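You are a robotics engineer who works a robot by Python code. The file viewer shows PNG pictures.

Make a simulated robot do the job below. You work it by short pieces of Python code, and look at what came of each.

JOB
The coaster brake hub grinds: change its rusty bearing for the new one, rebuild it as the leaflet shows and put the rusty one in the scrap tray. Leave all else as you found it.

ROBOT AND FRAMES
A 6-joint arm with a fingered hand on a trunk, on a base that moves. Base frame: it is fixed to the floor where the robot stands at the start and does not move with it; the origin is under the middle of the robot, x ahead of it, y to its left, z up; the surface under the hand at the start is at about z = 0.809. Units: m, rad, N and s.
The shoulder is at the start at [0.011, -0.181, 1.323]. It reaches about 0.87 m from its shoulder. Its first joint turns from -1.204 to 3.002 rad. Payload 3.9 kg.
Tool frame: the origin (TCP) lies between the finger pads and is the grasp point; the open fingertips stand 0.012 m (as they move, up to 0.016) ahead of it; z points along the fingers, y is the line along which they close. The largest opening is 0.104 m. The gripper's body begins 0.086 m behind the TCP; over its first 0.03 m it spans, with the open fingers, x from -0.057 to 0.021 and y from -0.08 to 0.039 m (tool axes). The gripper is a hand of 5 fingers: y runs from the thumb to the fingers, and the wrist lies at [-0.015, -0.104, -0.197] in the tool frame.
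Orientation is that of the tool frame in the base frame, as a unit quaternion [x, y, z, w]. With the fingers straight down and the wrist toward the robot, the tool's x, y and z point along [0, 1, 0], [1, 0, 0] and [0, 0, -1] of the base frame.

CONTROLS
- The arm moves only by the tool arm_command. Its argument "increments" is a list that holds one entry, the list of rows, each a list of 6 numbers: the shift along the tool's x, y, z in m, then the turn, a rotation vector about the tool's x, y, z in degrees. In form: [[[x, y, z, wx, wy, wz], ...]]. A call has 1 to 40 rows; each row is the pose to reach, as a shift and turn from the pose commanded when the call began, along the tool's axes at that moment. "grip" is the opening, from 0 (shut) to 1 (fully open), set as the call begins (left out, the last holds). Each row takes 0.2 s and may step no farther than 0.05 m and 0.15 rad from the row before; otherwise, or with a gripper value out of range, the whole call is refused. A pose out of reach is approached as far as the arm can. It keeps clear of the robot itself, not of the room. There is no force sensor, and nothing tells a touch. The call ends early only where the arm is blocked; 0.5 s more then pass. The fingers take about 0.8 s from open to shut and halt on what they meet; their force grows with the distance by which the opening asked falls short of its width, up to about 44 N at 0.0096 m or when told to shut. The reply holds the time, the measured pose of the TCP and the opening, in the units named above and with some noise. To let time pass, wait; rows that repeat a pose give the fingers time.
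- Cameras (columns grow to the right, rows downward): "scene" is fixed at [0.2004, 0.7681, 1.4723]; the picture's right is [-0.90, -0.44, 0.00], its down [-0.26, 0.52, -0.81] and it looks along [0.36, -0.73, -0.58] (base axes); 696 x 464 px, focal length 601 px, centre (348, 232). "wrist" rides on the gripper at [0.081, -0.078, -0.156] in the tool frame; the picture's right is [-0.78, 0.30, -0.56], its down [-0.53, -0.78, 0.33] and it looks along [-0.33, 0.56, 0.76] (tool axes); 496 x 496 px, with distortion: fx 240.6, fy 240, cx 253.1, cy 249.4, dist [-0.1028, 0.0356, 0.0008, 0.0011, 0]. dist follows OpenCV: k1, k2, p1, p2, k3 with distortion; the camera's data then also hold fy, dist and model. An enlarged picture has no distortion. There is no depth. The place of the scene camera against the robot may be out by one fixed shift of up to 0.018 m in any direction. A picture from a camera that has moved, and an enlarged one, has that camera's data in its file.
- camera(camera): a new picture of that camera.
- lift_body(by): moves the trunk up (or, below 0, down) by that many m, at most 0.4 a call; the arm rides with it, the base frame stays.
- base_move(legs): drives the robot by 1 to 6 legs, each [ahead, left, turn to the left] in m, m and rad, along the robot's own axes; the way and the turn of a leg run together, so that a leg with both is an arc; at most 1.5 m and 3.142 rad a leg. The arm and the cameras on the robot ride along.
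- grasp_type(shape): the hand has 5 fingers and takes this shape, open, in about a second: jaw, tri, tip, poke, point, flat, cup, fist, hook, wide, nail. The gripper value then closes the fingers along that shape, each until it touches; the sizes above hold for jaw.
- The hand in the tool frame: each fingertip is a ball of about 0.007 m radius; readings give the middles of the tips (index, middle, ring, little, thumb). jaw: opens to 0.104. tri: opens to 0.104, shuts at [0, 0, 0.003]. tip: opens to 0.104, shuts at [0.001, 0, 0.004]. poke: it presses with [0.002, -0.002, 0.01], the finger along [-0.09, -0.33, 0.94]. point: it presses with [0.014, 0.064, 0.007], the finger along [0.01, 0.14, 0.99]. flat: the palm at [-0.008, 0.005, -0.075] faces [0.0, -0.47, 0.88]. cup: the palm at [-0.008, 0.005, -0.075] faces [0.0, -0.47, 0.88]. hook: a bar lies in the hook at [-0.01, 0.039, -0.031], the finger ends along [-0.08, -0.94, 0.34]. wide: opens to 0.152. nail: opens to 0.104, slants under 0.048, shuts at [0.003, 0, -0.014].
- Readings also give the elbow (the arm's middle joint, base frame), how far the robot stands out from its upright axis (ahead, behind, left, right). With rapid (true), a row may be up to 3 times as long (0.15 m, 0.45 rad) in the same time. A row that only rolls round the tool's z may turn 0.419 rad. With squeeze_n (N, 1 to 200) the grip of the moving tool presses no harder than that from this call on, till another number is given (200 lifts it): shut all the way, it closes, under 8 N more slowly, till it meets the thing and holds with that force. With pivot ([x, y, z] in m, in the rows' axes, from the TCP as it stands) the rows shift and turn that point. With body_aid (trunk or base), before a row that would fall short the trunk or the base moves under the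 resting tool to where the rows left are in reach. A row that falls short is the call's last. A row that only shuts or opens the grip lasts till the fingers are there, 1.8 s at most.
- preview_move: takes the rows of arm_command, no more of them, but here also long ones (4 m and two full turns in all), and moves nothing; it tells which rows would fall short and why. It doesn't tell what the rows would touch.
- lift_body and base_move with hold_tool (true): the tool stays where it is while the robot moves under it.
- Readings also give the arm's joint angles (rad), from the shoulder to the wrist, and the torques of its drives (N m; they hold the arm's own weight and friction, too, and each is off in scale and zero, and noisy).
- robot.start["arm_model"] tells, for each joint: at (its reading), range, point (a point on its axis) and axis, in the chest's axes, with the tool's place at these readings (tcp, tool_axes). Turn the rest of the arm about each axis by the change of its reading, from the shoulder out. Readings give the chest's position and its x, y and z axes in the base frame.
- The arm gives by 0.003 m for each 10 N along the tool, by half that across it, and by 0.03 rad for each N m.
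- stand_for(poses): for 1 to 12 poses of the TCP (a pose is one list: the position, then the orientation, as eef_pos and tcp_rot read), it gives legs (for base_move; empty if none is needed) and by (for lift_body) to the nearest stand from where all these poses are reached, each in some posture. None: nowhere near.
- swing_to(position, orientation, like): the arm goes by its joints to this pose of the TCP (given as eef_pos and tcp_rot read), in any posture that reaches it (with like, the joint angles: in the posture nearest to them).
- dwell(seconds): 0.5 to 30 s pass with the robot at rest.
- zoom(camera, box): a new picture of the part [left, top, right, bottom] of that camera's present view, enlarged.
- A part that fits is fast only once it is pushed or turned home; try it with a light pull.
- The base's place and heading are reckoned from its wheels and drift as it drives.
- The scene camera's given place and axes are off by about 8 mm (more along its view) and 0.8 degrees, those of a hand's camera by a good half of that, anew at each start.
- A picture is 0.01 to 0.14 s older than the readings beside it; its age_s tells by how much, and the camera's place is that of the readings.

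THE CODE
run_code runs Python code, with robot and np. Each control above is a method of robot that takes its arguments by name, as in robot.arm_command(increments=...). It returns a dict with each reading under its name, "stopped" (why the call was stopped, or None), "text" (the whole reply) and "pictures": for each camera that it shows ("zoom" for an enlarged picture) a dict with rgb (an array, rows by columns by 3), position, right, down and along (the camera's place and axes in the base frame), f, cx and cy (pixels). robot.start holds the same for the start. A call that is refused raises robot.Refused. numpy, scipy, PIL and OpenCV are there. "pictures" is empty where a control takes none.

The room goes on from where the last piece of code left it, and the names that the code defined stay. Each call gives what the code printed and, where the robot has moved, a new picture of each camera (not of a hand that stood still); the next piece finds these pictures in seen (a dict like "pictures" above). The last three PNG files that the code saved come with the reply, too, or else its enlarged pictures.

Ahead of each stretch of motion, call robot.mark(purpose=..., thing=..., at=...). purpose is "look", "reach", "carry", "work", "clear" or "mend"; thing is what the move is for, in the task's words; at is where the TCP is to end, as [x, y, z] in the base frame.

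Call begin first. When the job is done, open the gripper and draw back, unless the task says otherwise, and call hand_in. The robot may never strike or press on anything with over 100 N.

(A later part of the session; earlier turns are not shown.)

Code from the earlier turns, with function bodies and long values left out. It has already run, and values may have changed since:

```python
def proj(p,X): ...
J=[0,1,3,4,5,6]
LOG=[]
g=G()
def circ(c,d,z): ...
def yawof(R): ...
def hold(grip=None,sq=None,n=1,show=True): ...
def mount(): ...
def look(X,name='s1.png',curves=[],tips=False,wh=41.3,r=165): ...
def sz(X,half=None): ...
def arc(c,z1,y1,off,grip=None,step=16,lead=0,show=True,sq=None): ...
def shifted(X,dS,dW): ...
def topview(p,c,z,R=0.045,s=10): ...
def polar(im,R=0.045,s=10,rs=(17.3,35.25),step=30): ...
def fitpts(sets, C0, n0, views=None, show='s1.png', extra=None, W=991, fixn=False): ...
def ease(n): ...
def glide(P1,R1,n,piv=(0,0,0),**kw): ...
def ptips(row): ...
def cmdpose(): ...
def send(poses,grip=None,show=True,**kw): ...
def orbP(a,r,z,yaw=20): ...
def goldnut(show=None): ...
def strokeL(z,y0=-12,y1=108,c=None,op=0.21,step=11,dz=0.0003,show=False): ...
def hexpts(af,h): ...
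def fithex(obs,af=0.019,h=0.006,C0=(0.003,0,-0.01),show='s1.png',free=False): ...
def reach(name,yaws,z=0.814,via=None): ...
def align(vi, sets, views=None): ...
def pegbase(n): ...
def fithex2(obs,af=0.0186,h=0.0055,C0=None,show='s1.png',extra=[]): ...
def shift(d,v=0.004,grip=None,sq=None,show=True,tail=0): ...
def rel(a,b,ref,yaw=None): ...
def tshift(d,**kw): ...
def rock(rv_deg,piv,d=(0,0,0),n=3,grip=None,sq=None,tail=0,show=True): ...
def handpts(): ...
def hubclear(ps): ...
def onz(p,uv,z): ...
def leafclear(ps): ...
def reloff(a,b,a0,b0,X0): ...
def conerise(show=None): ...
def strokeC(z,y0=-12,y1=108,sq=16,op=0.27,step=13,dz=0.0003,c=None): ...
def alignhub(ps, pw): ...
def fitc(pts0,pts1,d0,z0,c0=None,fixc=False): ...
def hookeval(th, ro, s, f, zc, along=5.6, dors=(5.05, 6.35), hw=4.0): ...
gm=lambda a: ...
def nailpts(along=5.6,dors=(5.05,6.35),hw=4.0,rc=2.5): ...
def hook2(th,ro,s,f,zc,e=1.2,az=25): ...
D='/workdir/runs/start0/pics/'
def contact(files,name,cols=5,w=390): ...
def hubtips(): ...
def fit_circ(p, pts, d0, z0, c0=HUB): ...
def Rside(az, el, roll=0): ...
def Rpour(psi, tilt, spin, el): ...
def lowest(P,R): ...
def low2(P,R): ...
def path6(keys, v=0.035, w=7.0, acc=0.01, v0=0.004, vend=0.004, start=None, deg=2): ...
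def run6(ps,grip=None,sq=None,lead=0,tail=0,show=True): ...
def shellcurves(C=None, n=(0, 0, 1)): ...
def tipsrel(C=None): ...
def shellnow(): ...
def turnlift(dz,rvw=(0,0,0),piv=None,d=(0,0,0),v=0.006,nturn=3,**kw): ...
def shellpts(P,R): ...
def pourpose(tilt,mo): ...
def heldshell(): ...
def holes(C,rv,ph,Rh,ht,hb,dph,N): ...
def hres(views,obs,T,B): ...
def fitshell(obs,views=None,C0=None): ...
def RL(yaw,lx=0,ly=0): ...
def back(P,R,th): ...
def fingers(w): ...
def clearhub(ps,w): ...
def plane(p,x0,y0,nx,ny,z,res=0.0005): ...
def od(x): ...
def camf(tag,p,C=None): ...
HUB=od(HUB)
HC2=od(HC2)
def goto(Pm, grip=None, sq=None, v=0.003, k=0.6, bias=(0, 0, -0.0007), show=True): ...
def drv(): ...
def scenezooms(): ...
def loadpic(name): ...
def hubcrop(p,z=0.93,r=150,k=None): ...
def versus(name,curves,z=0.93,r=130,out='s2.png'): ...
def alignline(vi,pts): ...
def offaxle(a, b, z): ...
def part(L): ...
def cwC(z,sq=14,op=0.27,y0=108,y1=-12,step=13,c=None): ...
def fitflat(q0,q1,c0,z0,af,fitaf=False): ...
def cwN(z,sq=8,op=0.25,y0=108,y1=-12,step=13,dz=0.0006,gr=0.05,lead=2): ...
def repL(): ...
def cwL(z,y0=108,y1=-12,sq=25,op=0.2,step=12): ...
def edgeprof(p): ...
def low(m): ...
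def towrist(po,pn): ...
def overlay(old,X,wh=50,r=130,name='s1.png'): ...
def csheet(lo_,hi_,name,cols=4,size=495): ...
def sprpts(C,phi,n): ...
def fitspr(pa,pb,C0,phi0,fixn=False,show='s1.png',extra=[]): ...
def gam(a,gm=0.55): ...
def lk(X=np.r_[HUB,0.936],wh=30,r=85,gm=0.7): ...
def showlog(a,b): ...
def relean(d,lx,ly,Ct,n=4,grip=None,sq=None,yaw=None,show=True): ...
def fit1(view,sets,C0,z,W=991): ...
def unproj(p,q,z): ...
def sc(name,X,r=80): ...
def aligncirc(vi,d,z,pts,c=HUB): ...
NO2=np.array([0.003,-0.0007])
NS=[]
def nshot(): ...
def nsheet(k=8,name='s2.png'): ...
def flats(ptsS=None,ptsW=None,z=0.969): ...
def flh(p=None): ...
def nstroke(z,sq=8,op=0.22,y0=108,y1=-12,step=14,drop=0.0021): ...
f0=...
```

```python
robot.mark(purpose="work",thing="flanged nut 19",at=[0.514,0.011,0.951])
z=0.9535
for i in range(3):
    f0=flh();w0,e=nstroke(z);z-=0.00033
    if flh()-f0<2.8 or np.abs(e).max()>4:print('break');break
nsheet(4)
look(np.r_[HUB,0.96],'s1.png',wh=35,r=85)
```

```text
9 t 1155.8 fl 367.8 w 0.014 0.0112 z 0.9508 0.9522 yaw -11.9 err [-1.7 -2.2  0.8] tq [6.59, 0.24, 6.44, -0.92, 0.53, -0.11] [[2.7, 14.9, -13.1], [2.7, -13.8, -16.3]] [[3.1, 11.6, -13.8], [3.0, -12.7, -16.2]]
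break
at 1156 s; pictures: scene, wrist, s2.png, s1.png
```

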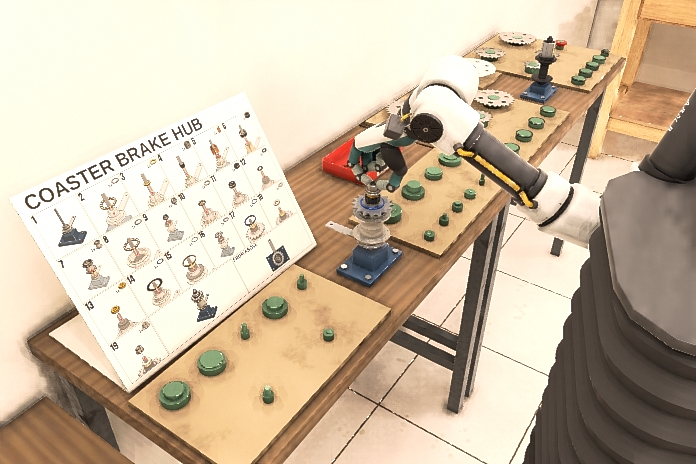

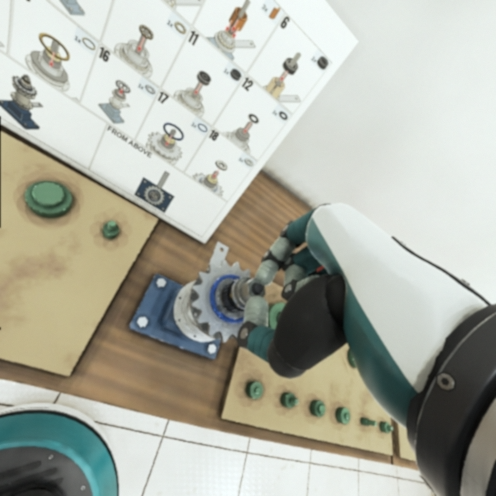

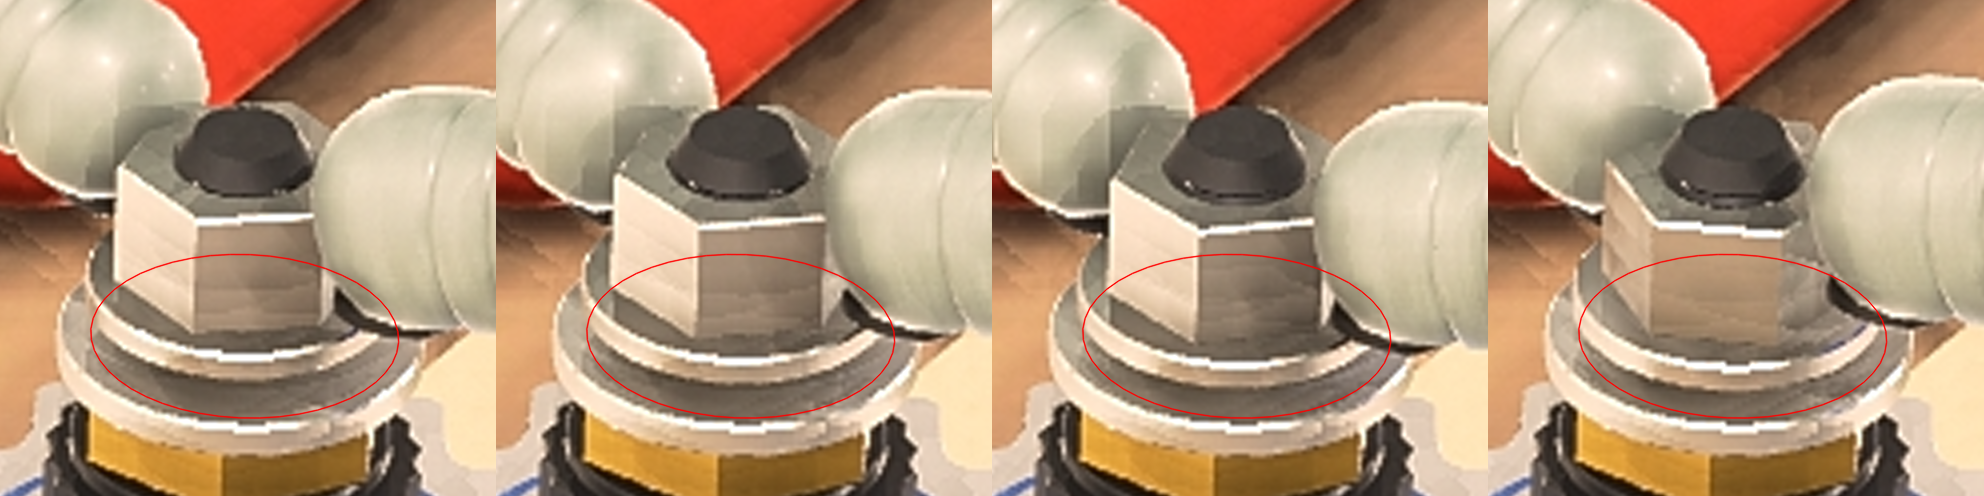

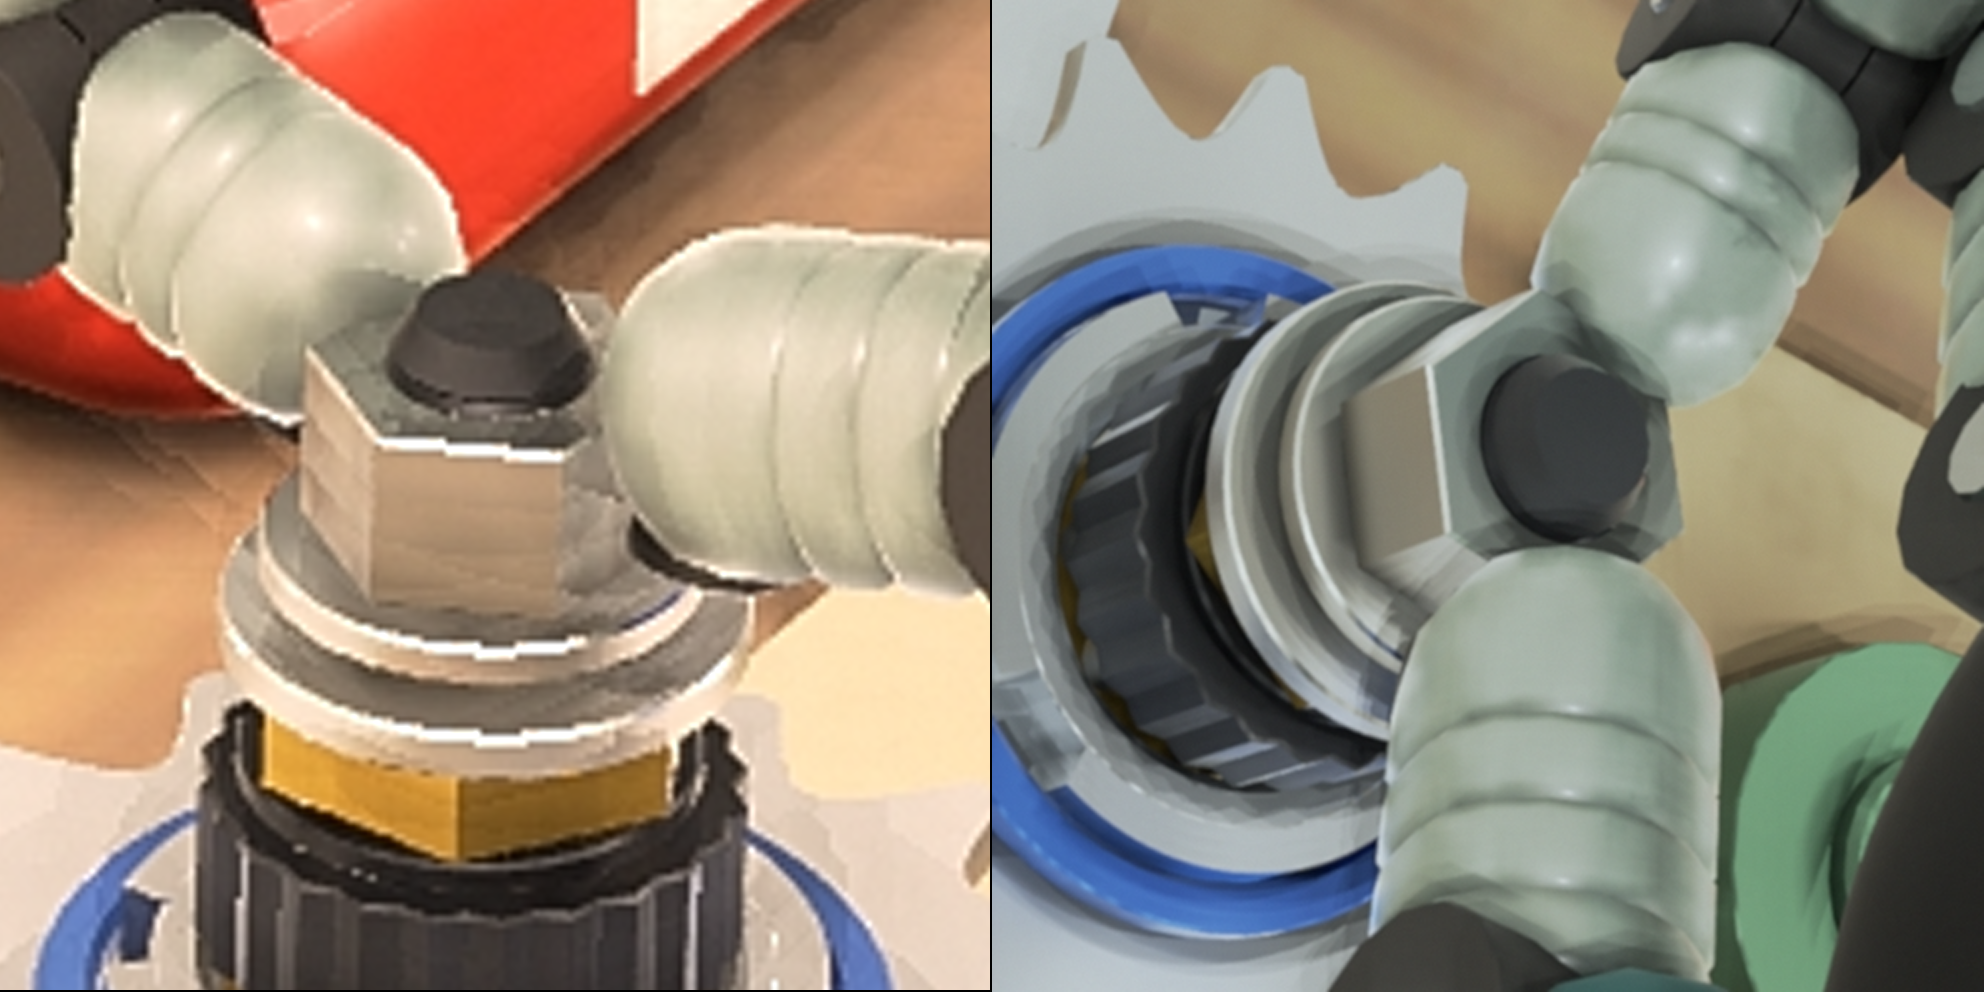

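```python
flats([(492,372),(308,349),(378,441),(562,457)],[(1556,451),(1429,367),(1448,533),(1543,292),(1683,535)],0.9667)
print(yawof(g.R),g.P,g.mP)
```

```text
0 r [8.7 8.3 8. ] flats [43.6 44.8 48.2]
1 r [8.4 8.3 8.4 8.6] flats [45.9 46.7 43.6 45.9]
-12.0 [0.5142 0.0114 0.9514] [0.5125 0.0091 0.9522]
at 1156 s; pictures: none, as the robot has not moved
```

```python
z=0.9533
for i in range(3):
    f0=flh();w0,e=nstroke(z,y0=107 if i==0 else 108);z-=0.00033
    if flh()-f0<2.8 or np.abs(e).max()>4:print('break');break
nsheet(4)
look(np.r_[HUB,0.96],'s1.png',wh=35,r=85)
```

```text
10 t 1163.7 fl 371.6 w 0.009 0.0089 z 0.9537 0.9521 yaw -11.6 err [-0.8 -2.4  0.9] tq [6.61, 0.86, 5.97, -1.23, 0.27, -0.12] [[3.9, 12.4, -13.1], [2.9, -15.1, -15.0]] [[3.1, 11.1, -13.0], [2.9, -15.1, -15.0]]
11 t 1170.9 fl 376.3 w 0.0121 0.0093 z 0.9514 0.9537 yaw -12.1 err [-1.1 -0.1  2.8] tq [5.72, 1.05, 5.31, -0.69, 0.37, -0.07] [[2.8, 13.0, -12.8], [2.4, -14.5, -15.2]] [[4.1, 11.8, -13.1], [2.8, -13.7, -14.9]]
12 t 1178.5 fl 380.6 w 0.0111 0.0098 z 0.9530 0.9518 yaw -12.1 err [-0.6 -0.5  1.3] tq [5.98, 0.14, 5.7, -0.89, 0.45, -0.07] [[3.4, 13.5, -13.4], [2.1, -12.5, -16.4]] [[3.7, 12.2, -13.3], [3.1, -14.1, -14.6]]
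at 1178 s; pictures: scene, wrist, s2.png, s1.png
```

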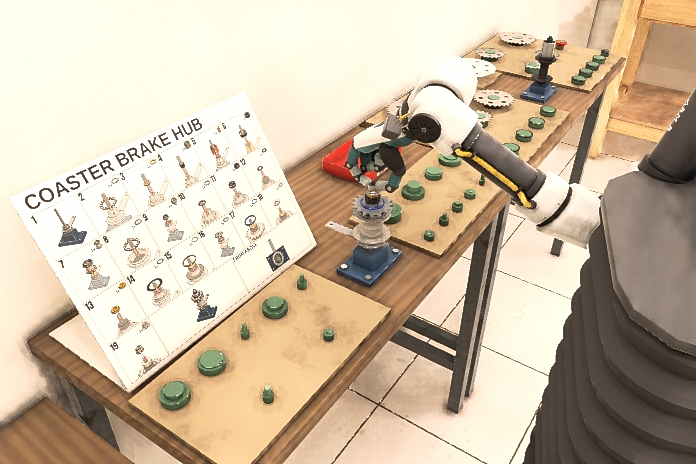

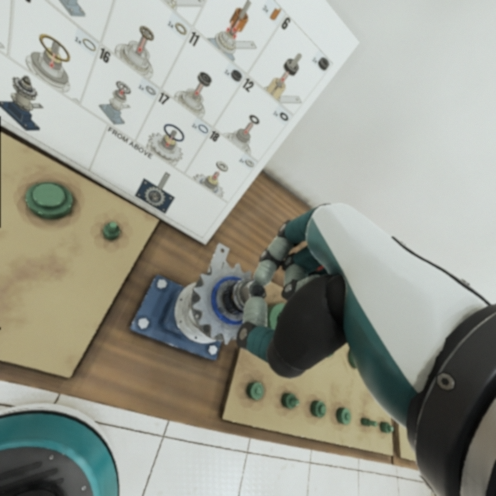

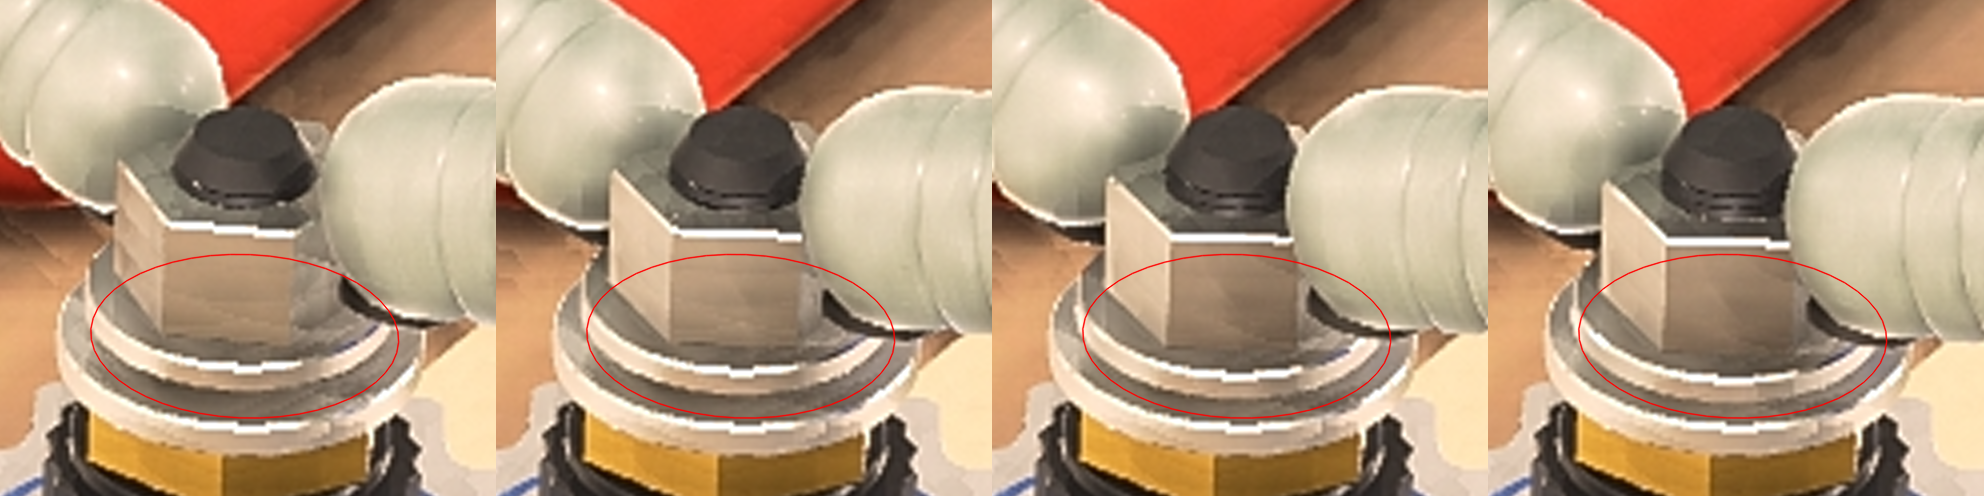

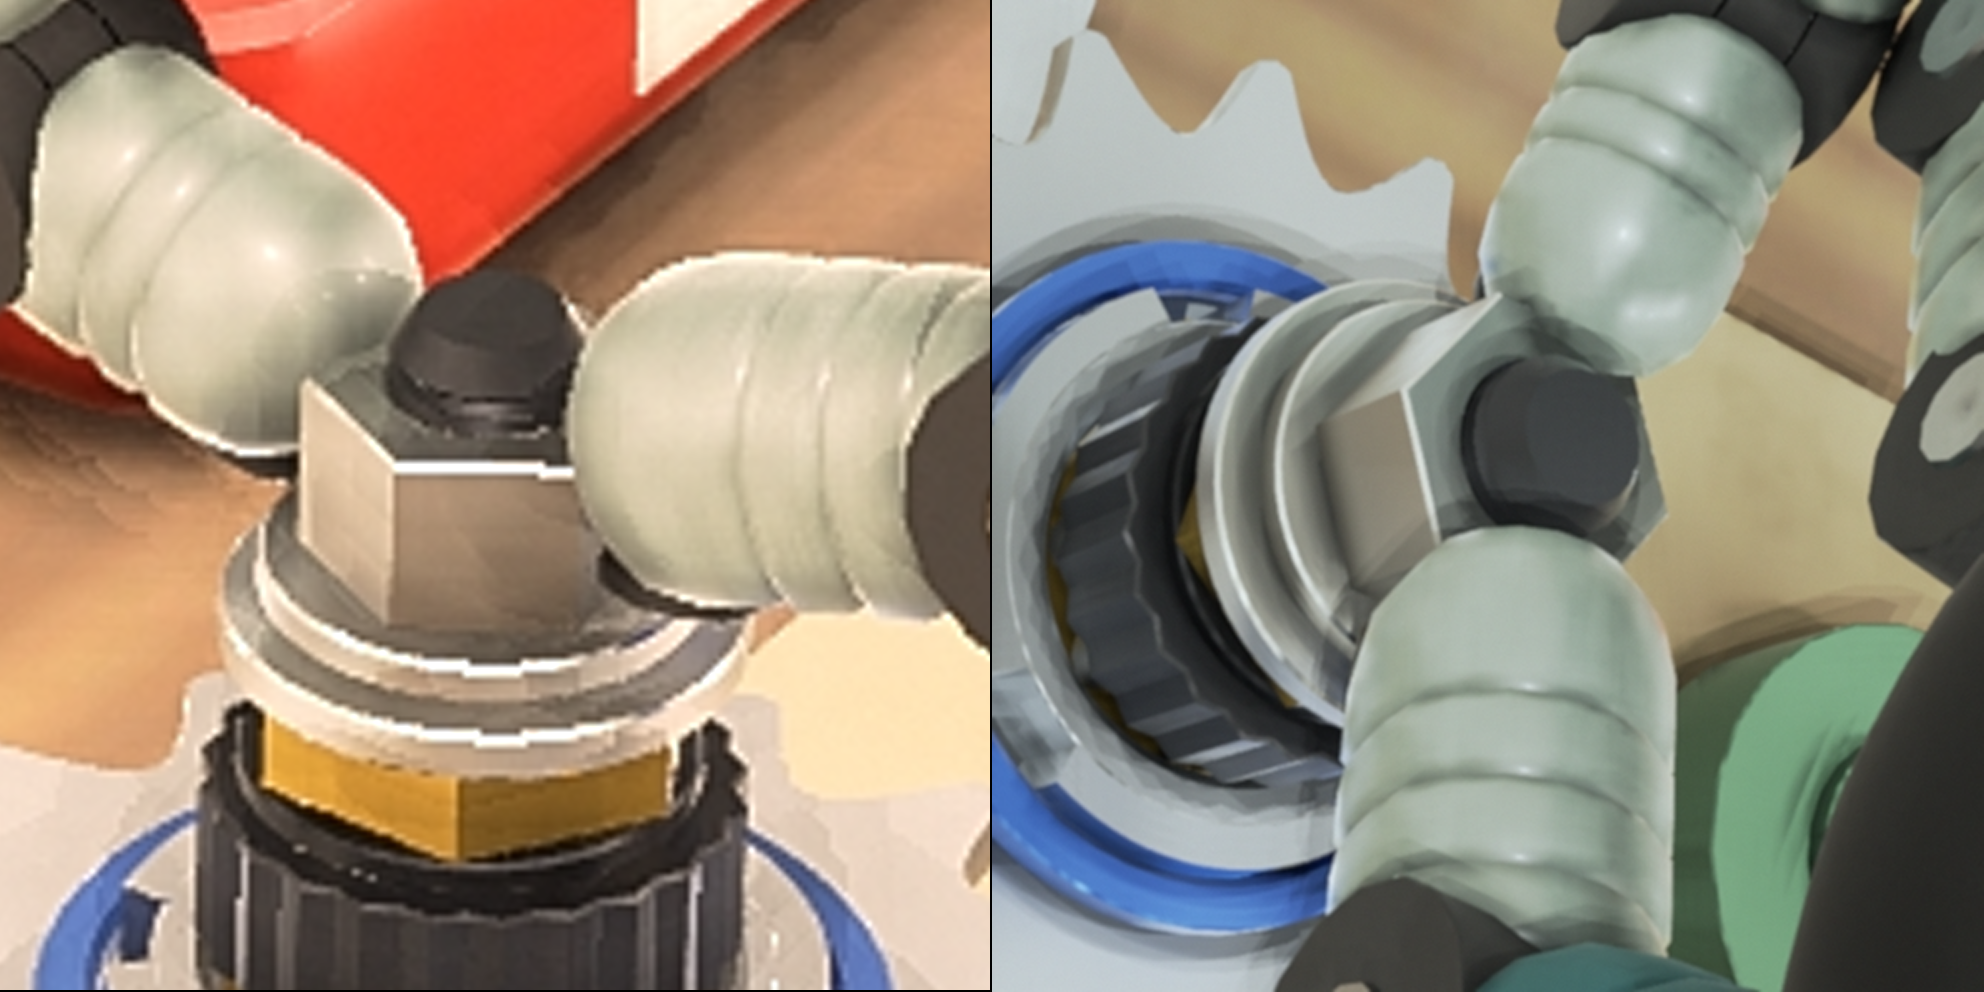

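```python
w0,e=nstroke(0.9533)
look(np.r_[HUB,0.96],'s1.png',wh=35,r=85)
versus('136_zoom',[],z=0.955,r=70)
```

```text
13 t 1185.5 fl 381.3 w 0.0119 0.0101 z 0.9530 0.9553 yaw -12.1 err [-1.6 -2.9  4.1] tq [5.9, -2.44, 4.62, 0.16, 0.63, 0.0] [[2.6, 12.7, -12.7], [3.4, -14.7, -15.4]] [[3.5, 11.8, -13.0], [0.9, -12.2, -16.3]]
at 1186 s; pictures: scene, wrist, s1.png, s2.png
```

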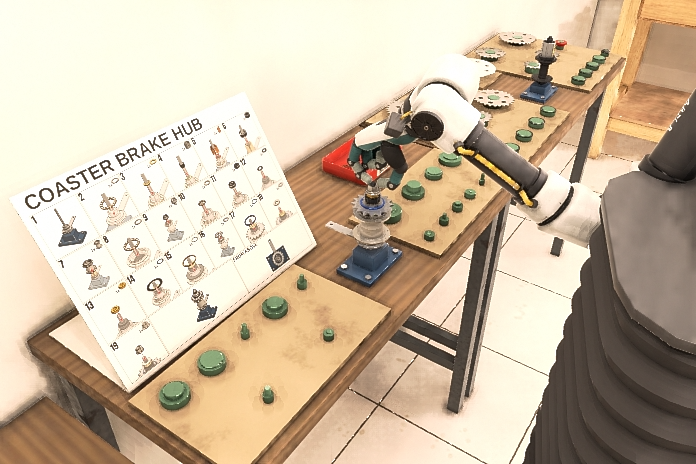

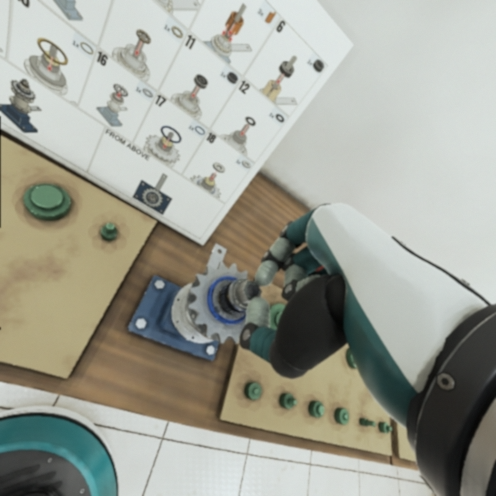

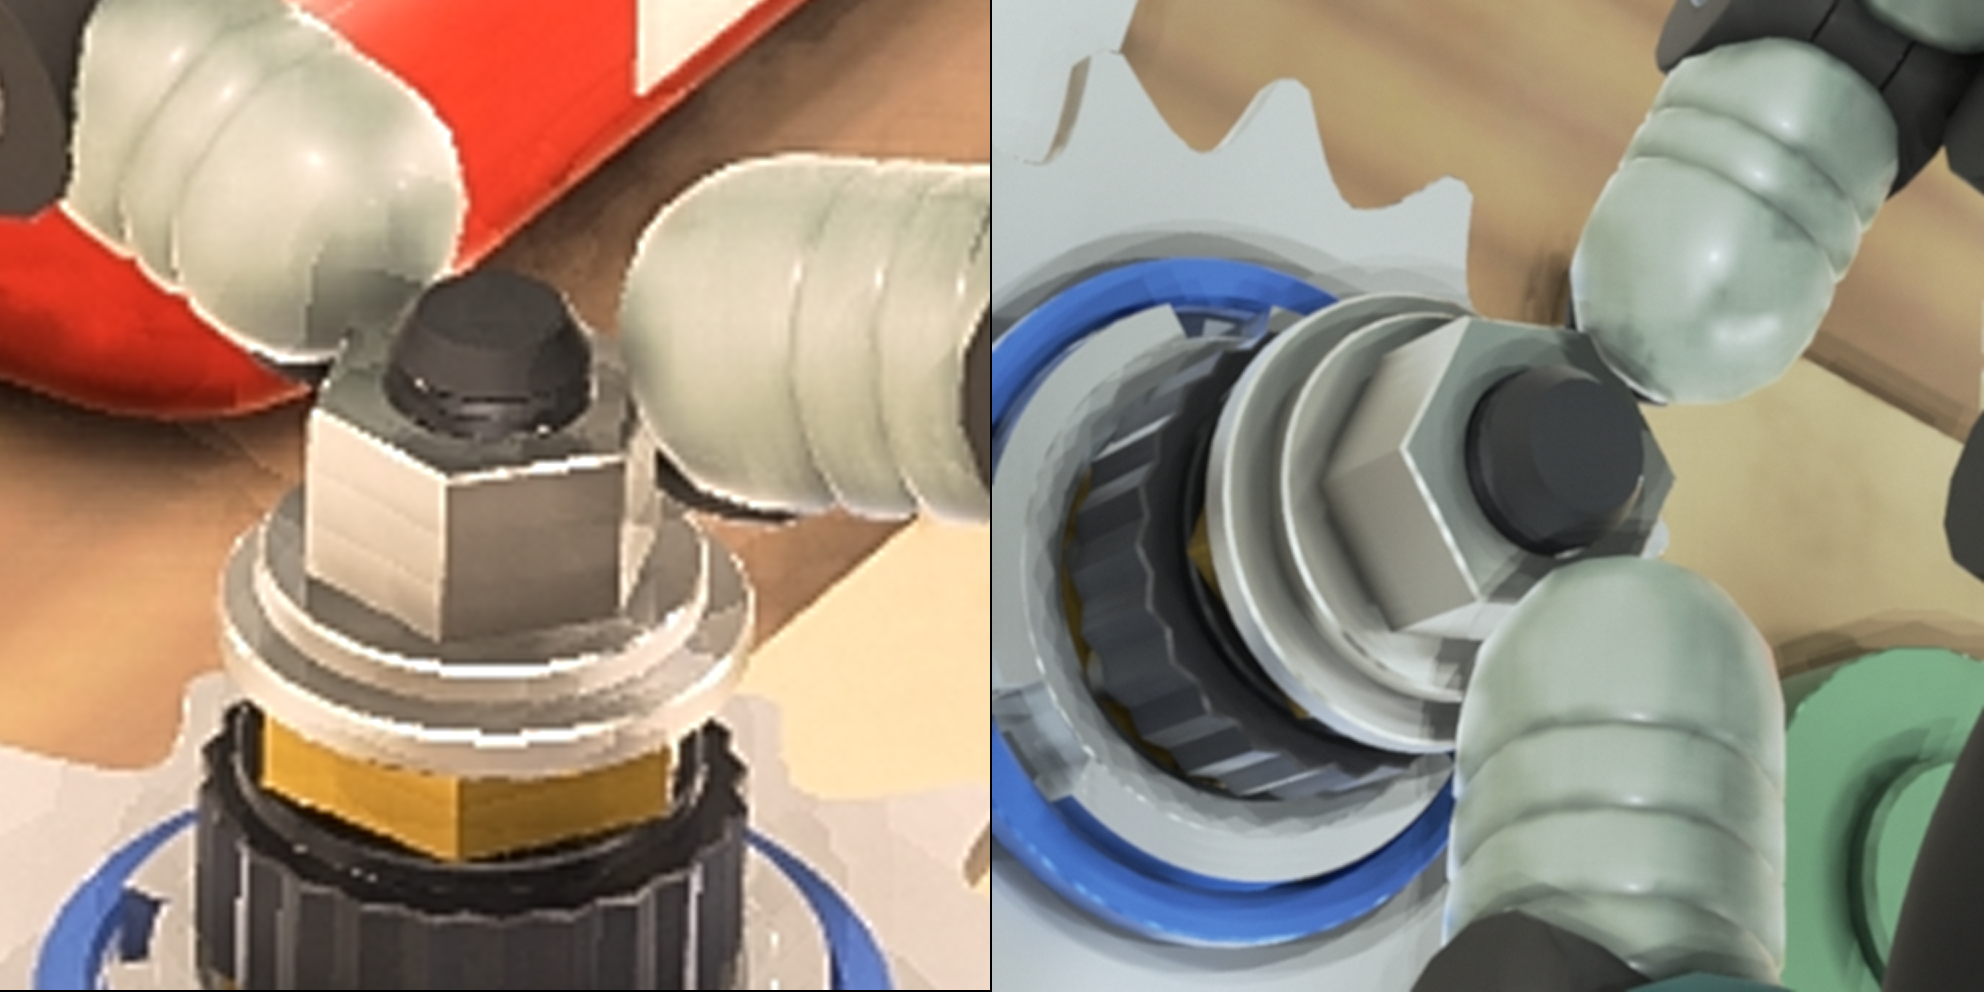

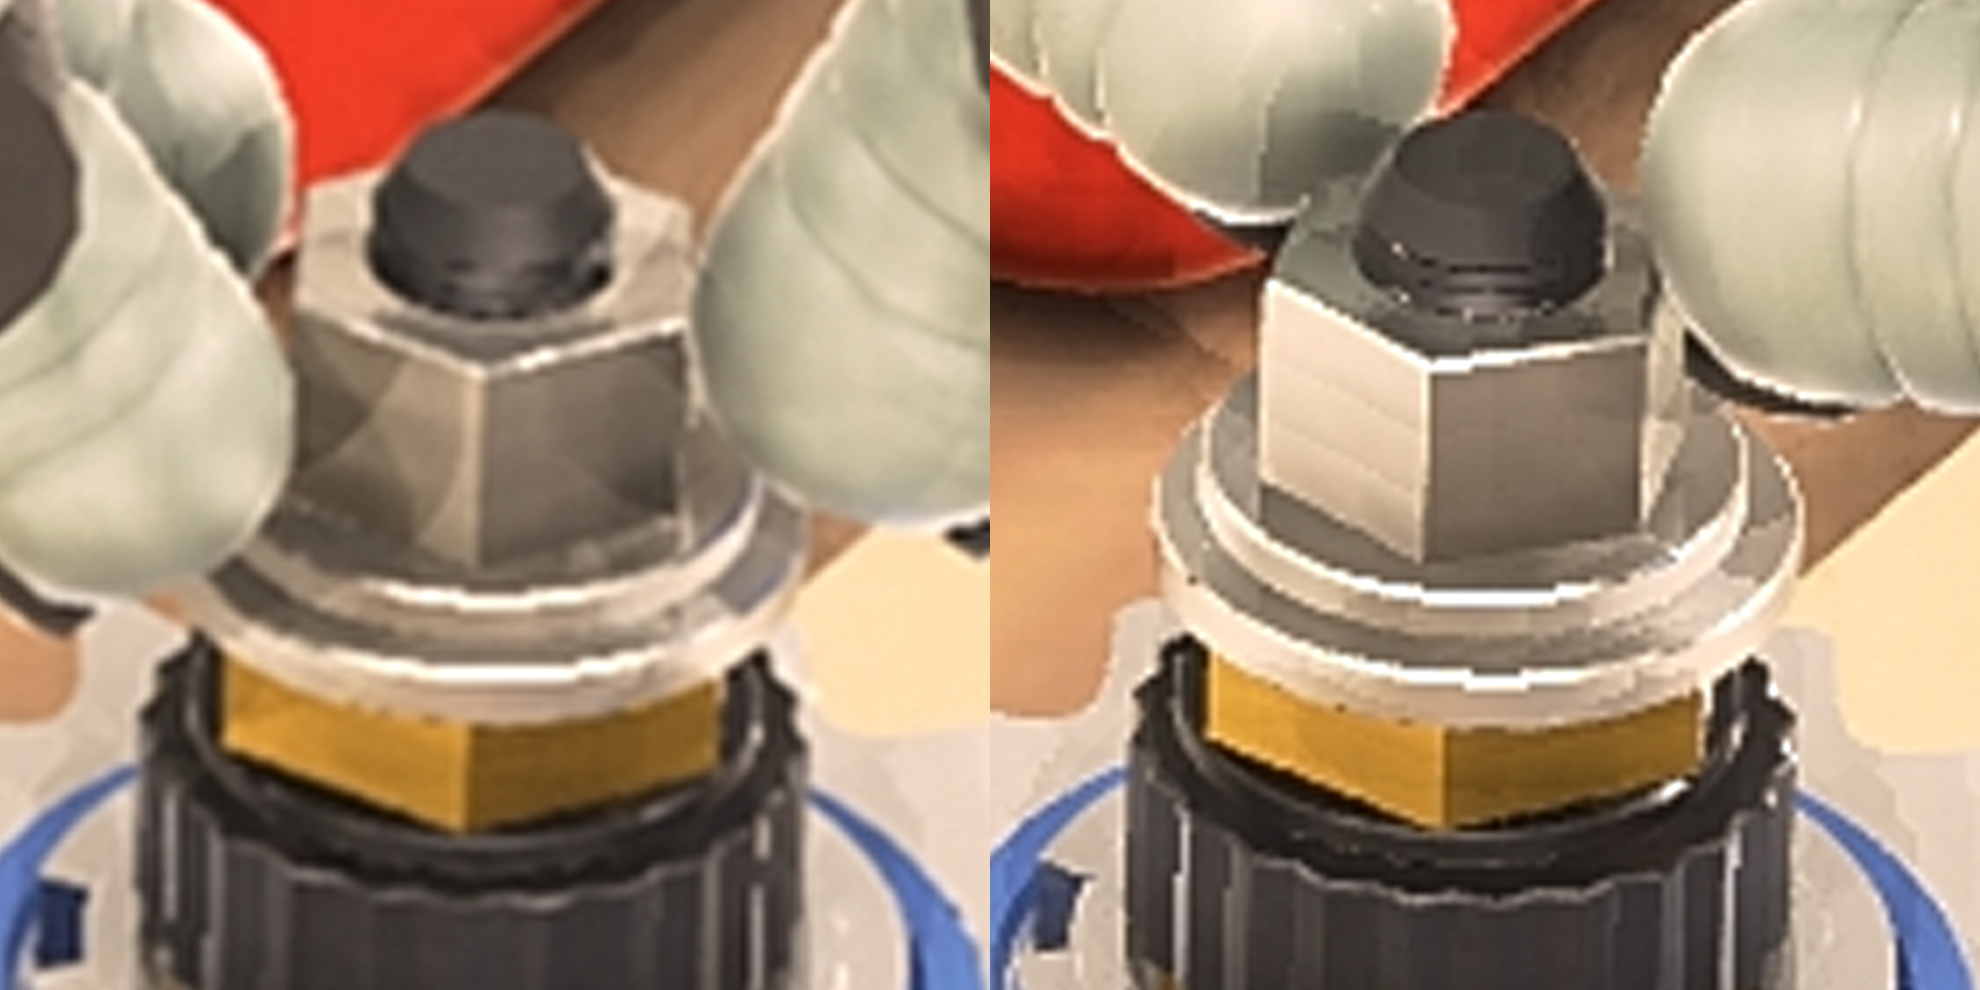

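```python
p0=loadpic('136_zoom');p1=sz(np.r_[HUB,0.955])
for p in (p0,p1): print(p['rgb'].shape,p['f'],p['cx'],p['cy'])
import glob
print(sorted(glob.glob('*zoom*'))[:5])
flats([(492,385),(314,408),(447,479),(622,457)],[(1540,455),(1406,447),(1484,597),(1463,318),(1674,478)],0.9653)
```

```text
(464, 696, 3) 3611.1 197.1 501.9
(464, 696, 3) 3604.9 198.0 481.0
[]
0 r [8.6 8.7 8.6] flats [10.9 10.6  9.1]
1 r [8.2 8.6 8.2 8.6] flats [13.7 14.7 14.1  8.2]
at 1186 s; pictures: 3353_zoom.png
```

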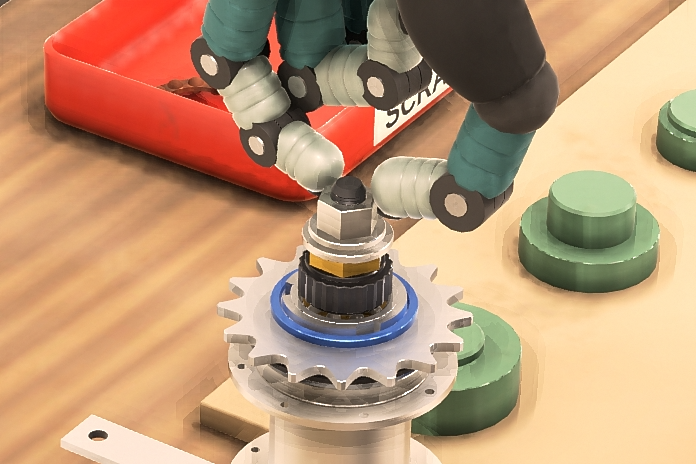

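```python
from scipy.ndimage import map_coordinates
def rimfit(p,d,z0,rng=0.0012,span=42):
    q=camf('S',p);v=q['position'][:2]-np.array(HUB);a0=np.arctan2(v[1],v[0])
    a=a0+np.radians(np.linspace(-span,span,120));im=q['rgb'].astype(float).min(2)
    zs=z0+np.linspace(-rng,rng,97);S=[]
    for z in zs:
        X=np.c_[HUB[0]+d/2*np.cos(a),HUB[1]+d/2*np.sin(a),np.full(len(a),z)];uv=proj(q,X)
        S.append(map_coordinates(im,[uv[:,1],uv[:,0]],order=1).mean())
    S=np.array(S);gS=np.gradient(S);k=gS.argmin()
    w=np.clip(-gS+0.6*gS.min(),0,None)
    return round(zs[S.argmax()]*1e3,2),round((zs*w).sum()/w.sum()*1e3,2)
def pair(p):return rimfit(p,0.020,0.9562),rimfit(p,0.025,0.9542,0.001)
print('orig',pair(p0));print('now',pair(p1))
for zz in (0.94,0.945,0.965): print('now',pair(sz(np.r_[HUB,zz])))
import os
fs=sorted([f for f in os.listdir(D) if f.endswith('_zoom.json')],key=lambda s:int(s.split('_')[0]))
for f in fs[:70]:
    p=loadpic(f[:-5])
    if np.linalg.norm(p['position']-p0['position'])<0.01 and p['f']>3000:
        u=proj(camf('S',p),np.r_[HUB,0.955])[0]
        if 50<u[0]<640 and 50<u[1]<420: print(f,p['f'],u.round(0),pair(p))
versus('136_zoom',[circ(HUB,0.020,0.9562),circ(HUB,0.025,0.9542)],z=0.955,r=70)
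```

```text
orig ((np.float64(956.45), np.float64(956.83)), (np.float64(954.68), np.float64(955.09)))
now ((np.float64(956.45), np.float64(956.86)), (np.float64(954.47), np.float64(954.78)))
now ((np.float64(956.45), np.float64(956.86)), (np.float64(954.47), np.float64(954.77)))
now ((np.float64(956.45), np.float64(956.86)), (np.float64(954.47), np.float64(954.77)))
now ((np.float64(956.45), np.float64(956.85)), (np.float64(954.47), np.float64(954.8)))
029_zoom.json 3604.9 [348. 392.] ((np.float64(956.48), np.float64(956.88)), (np.float64(954.76), np.float64(955.04)))
035_zoom.json 3484.8 [337.  88.] ((np.float64(956.5), np.float64(956.82)), (np.float64(954.76), np.float64(955.06)))
043_zoom.json 3604.9 [ 78. 146.] ((np.float64(956.48), np.float64(956.88)), (np.float64(954.76), np.float64(955.04)))
at 1186 s; pictures: s2.png
```

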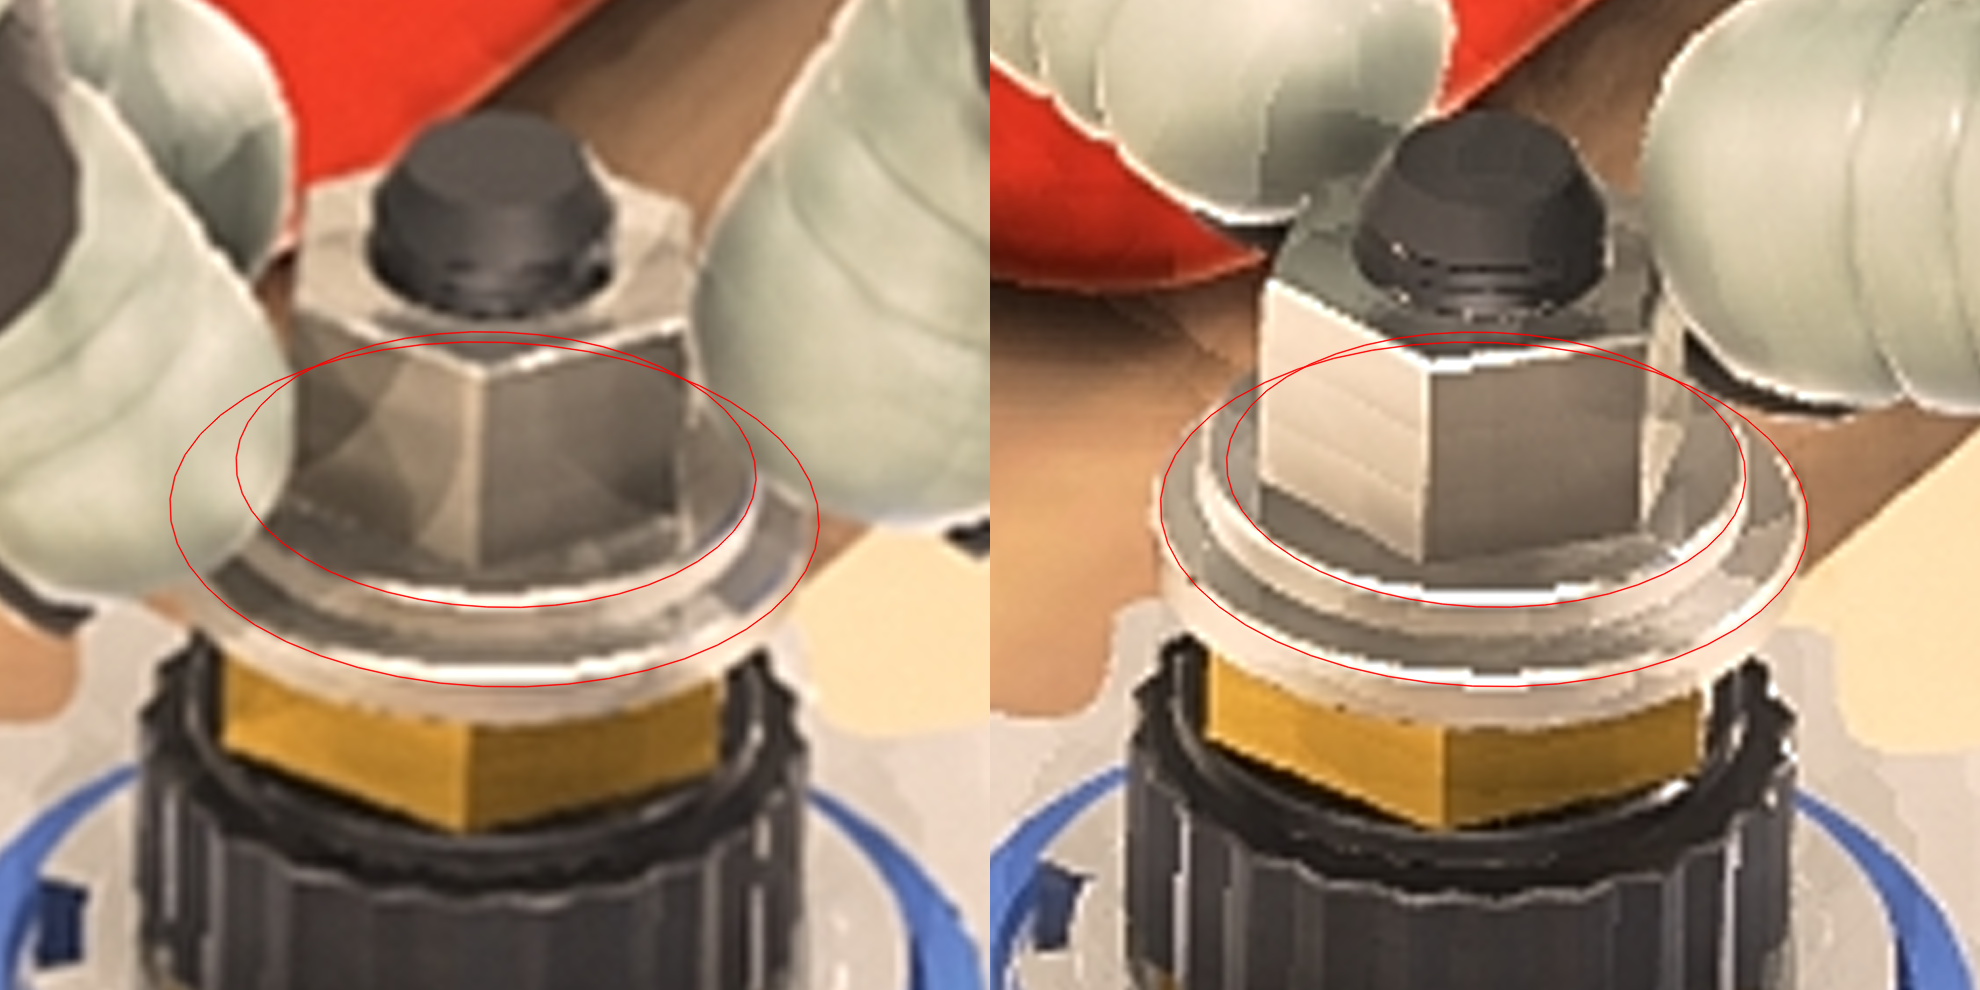

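```python
versus('029_zoom',[],z=0.958,r=60)
print(len(LOG) if 'LOG' in globals() else None)
```

```text
583
at 1186 s; pictures: s2.png
```

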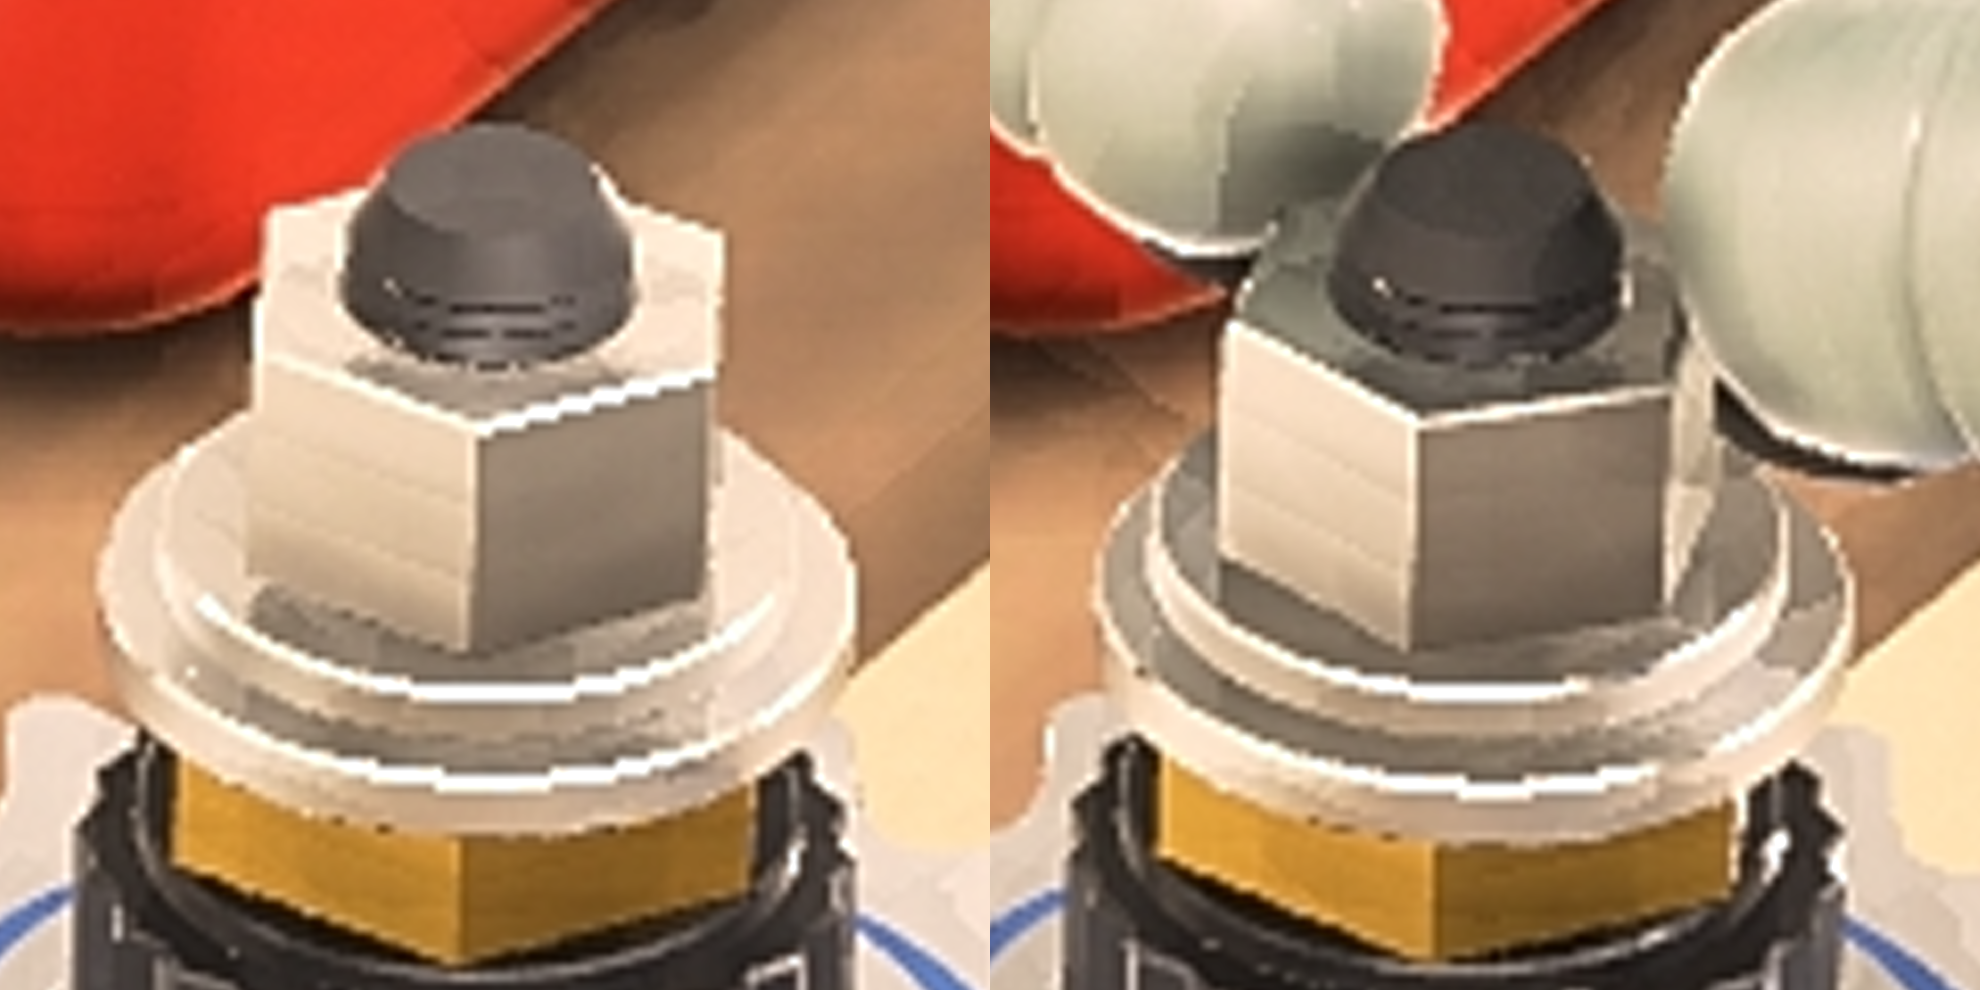

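```python
arc(HC2+[0.001,0.0005],0.9521,14,NO2,grip=0.22,lead=2,step=18,show=False)
print(g.P,g.mP,yawof(g.mR))
hold(0,18)
print(g.r['gripper_width'],(np.array(g.r['fingertips'])[[0,4]]*1e3).round(1).tolist(),[g.r['joint torques'][i] for i in J])
look(np.r_[HUB,0.96],'s1.png',wh=35,r=85)
```

```text
[0.5155 0.0119 0.9521] [0.5131 0.0109 0.9542] 14.083946415552564
t 1188.6  pos [0.5144 0.0106 0.9541] yaw 14.0 err [-1.1 -1.3  2. ] [ 0.14  0.2  -0.04] w 0.0109 tq [6.1, 3.88, 6.56, -0.43, 0.14, -0.07] tips [[2.8, 12.1, -13.0], [-8.3, -2.3, -49.3], [2.5, -13.5, -16.5]]
0.0109 [[2.8, 12.1, -13.0], [2.5, -13.5, -16.5]] [6.1, 3.88, 6.56, -0.43, 0.14, -0.07]
at 1189 s; pictures: scene, wrist, s1.png
```

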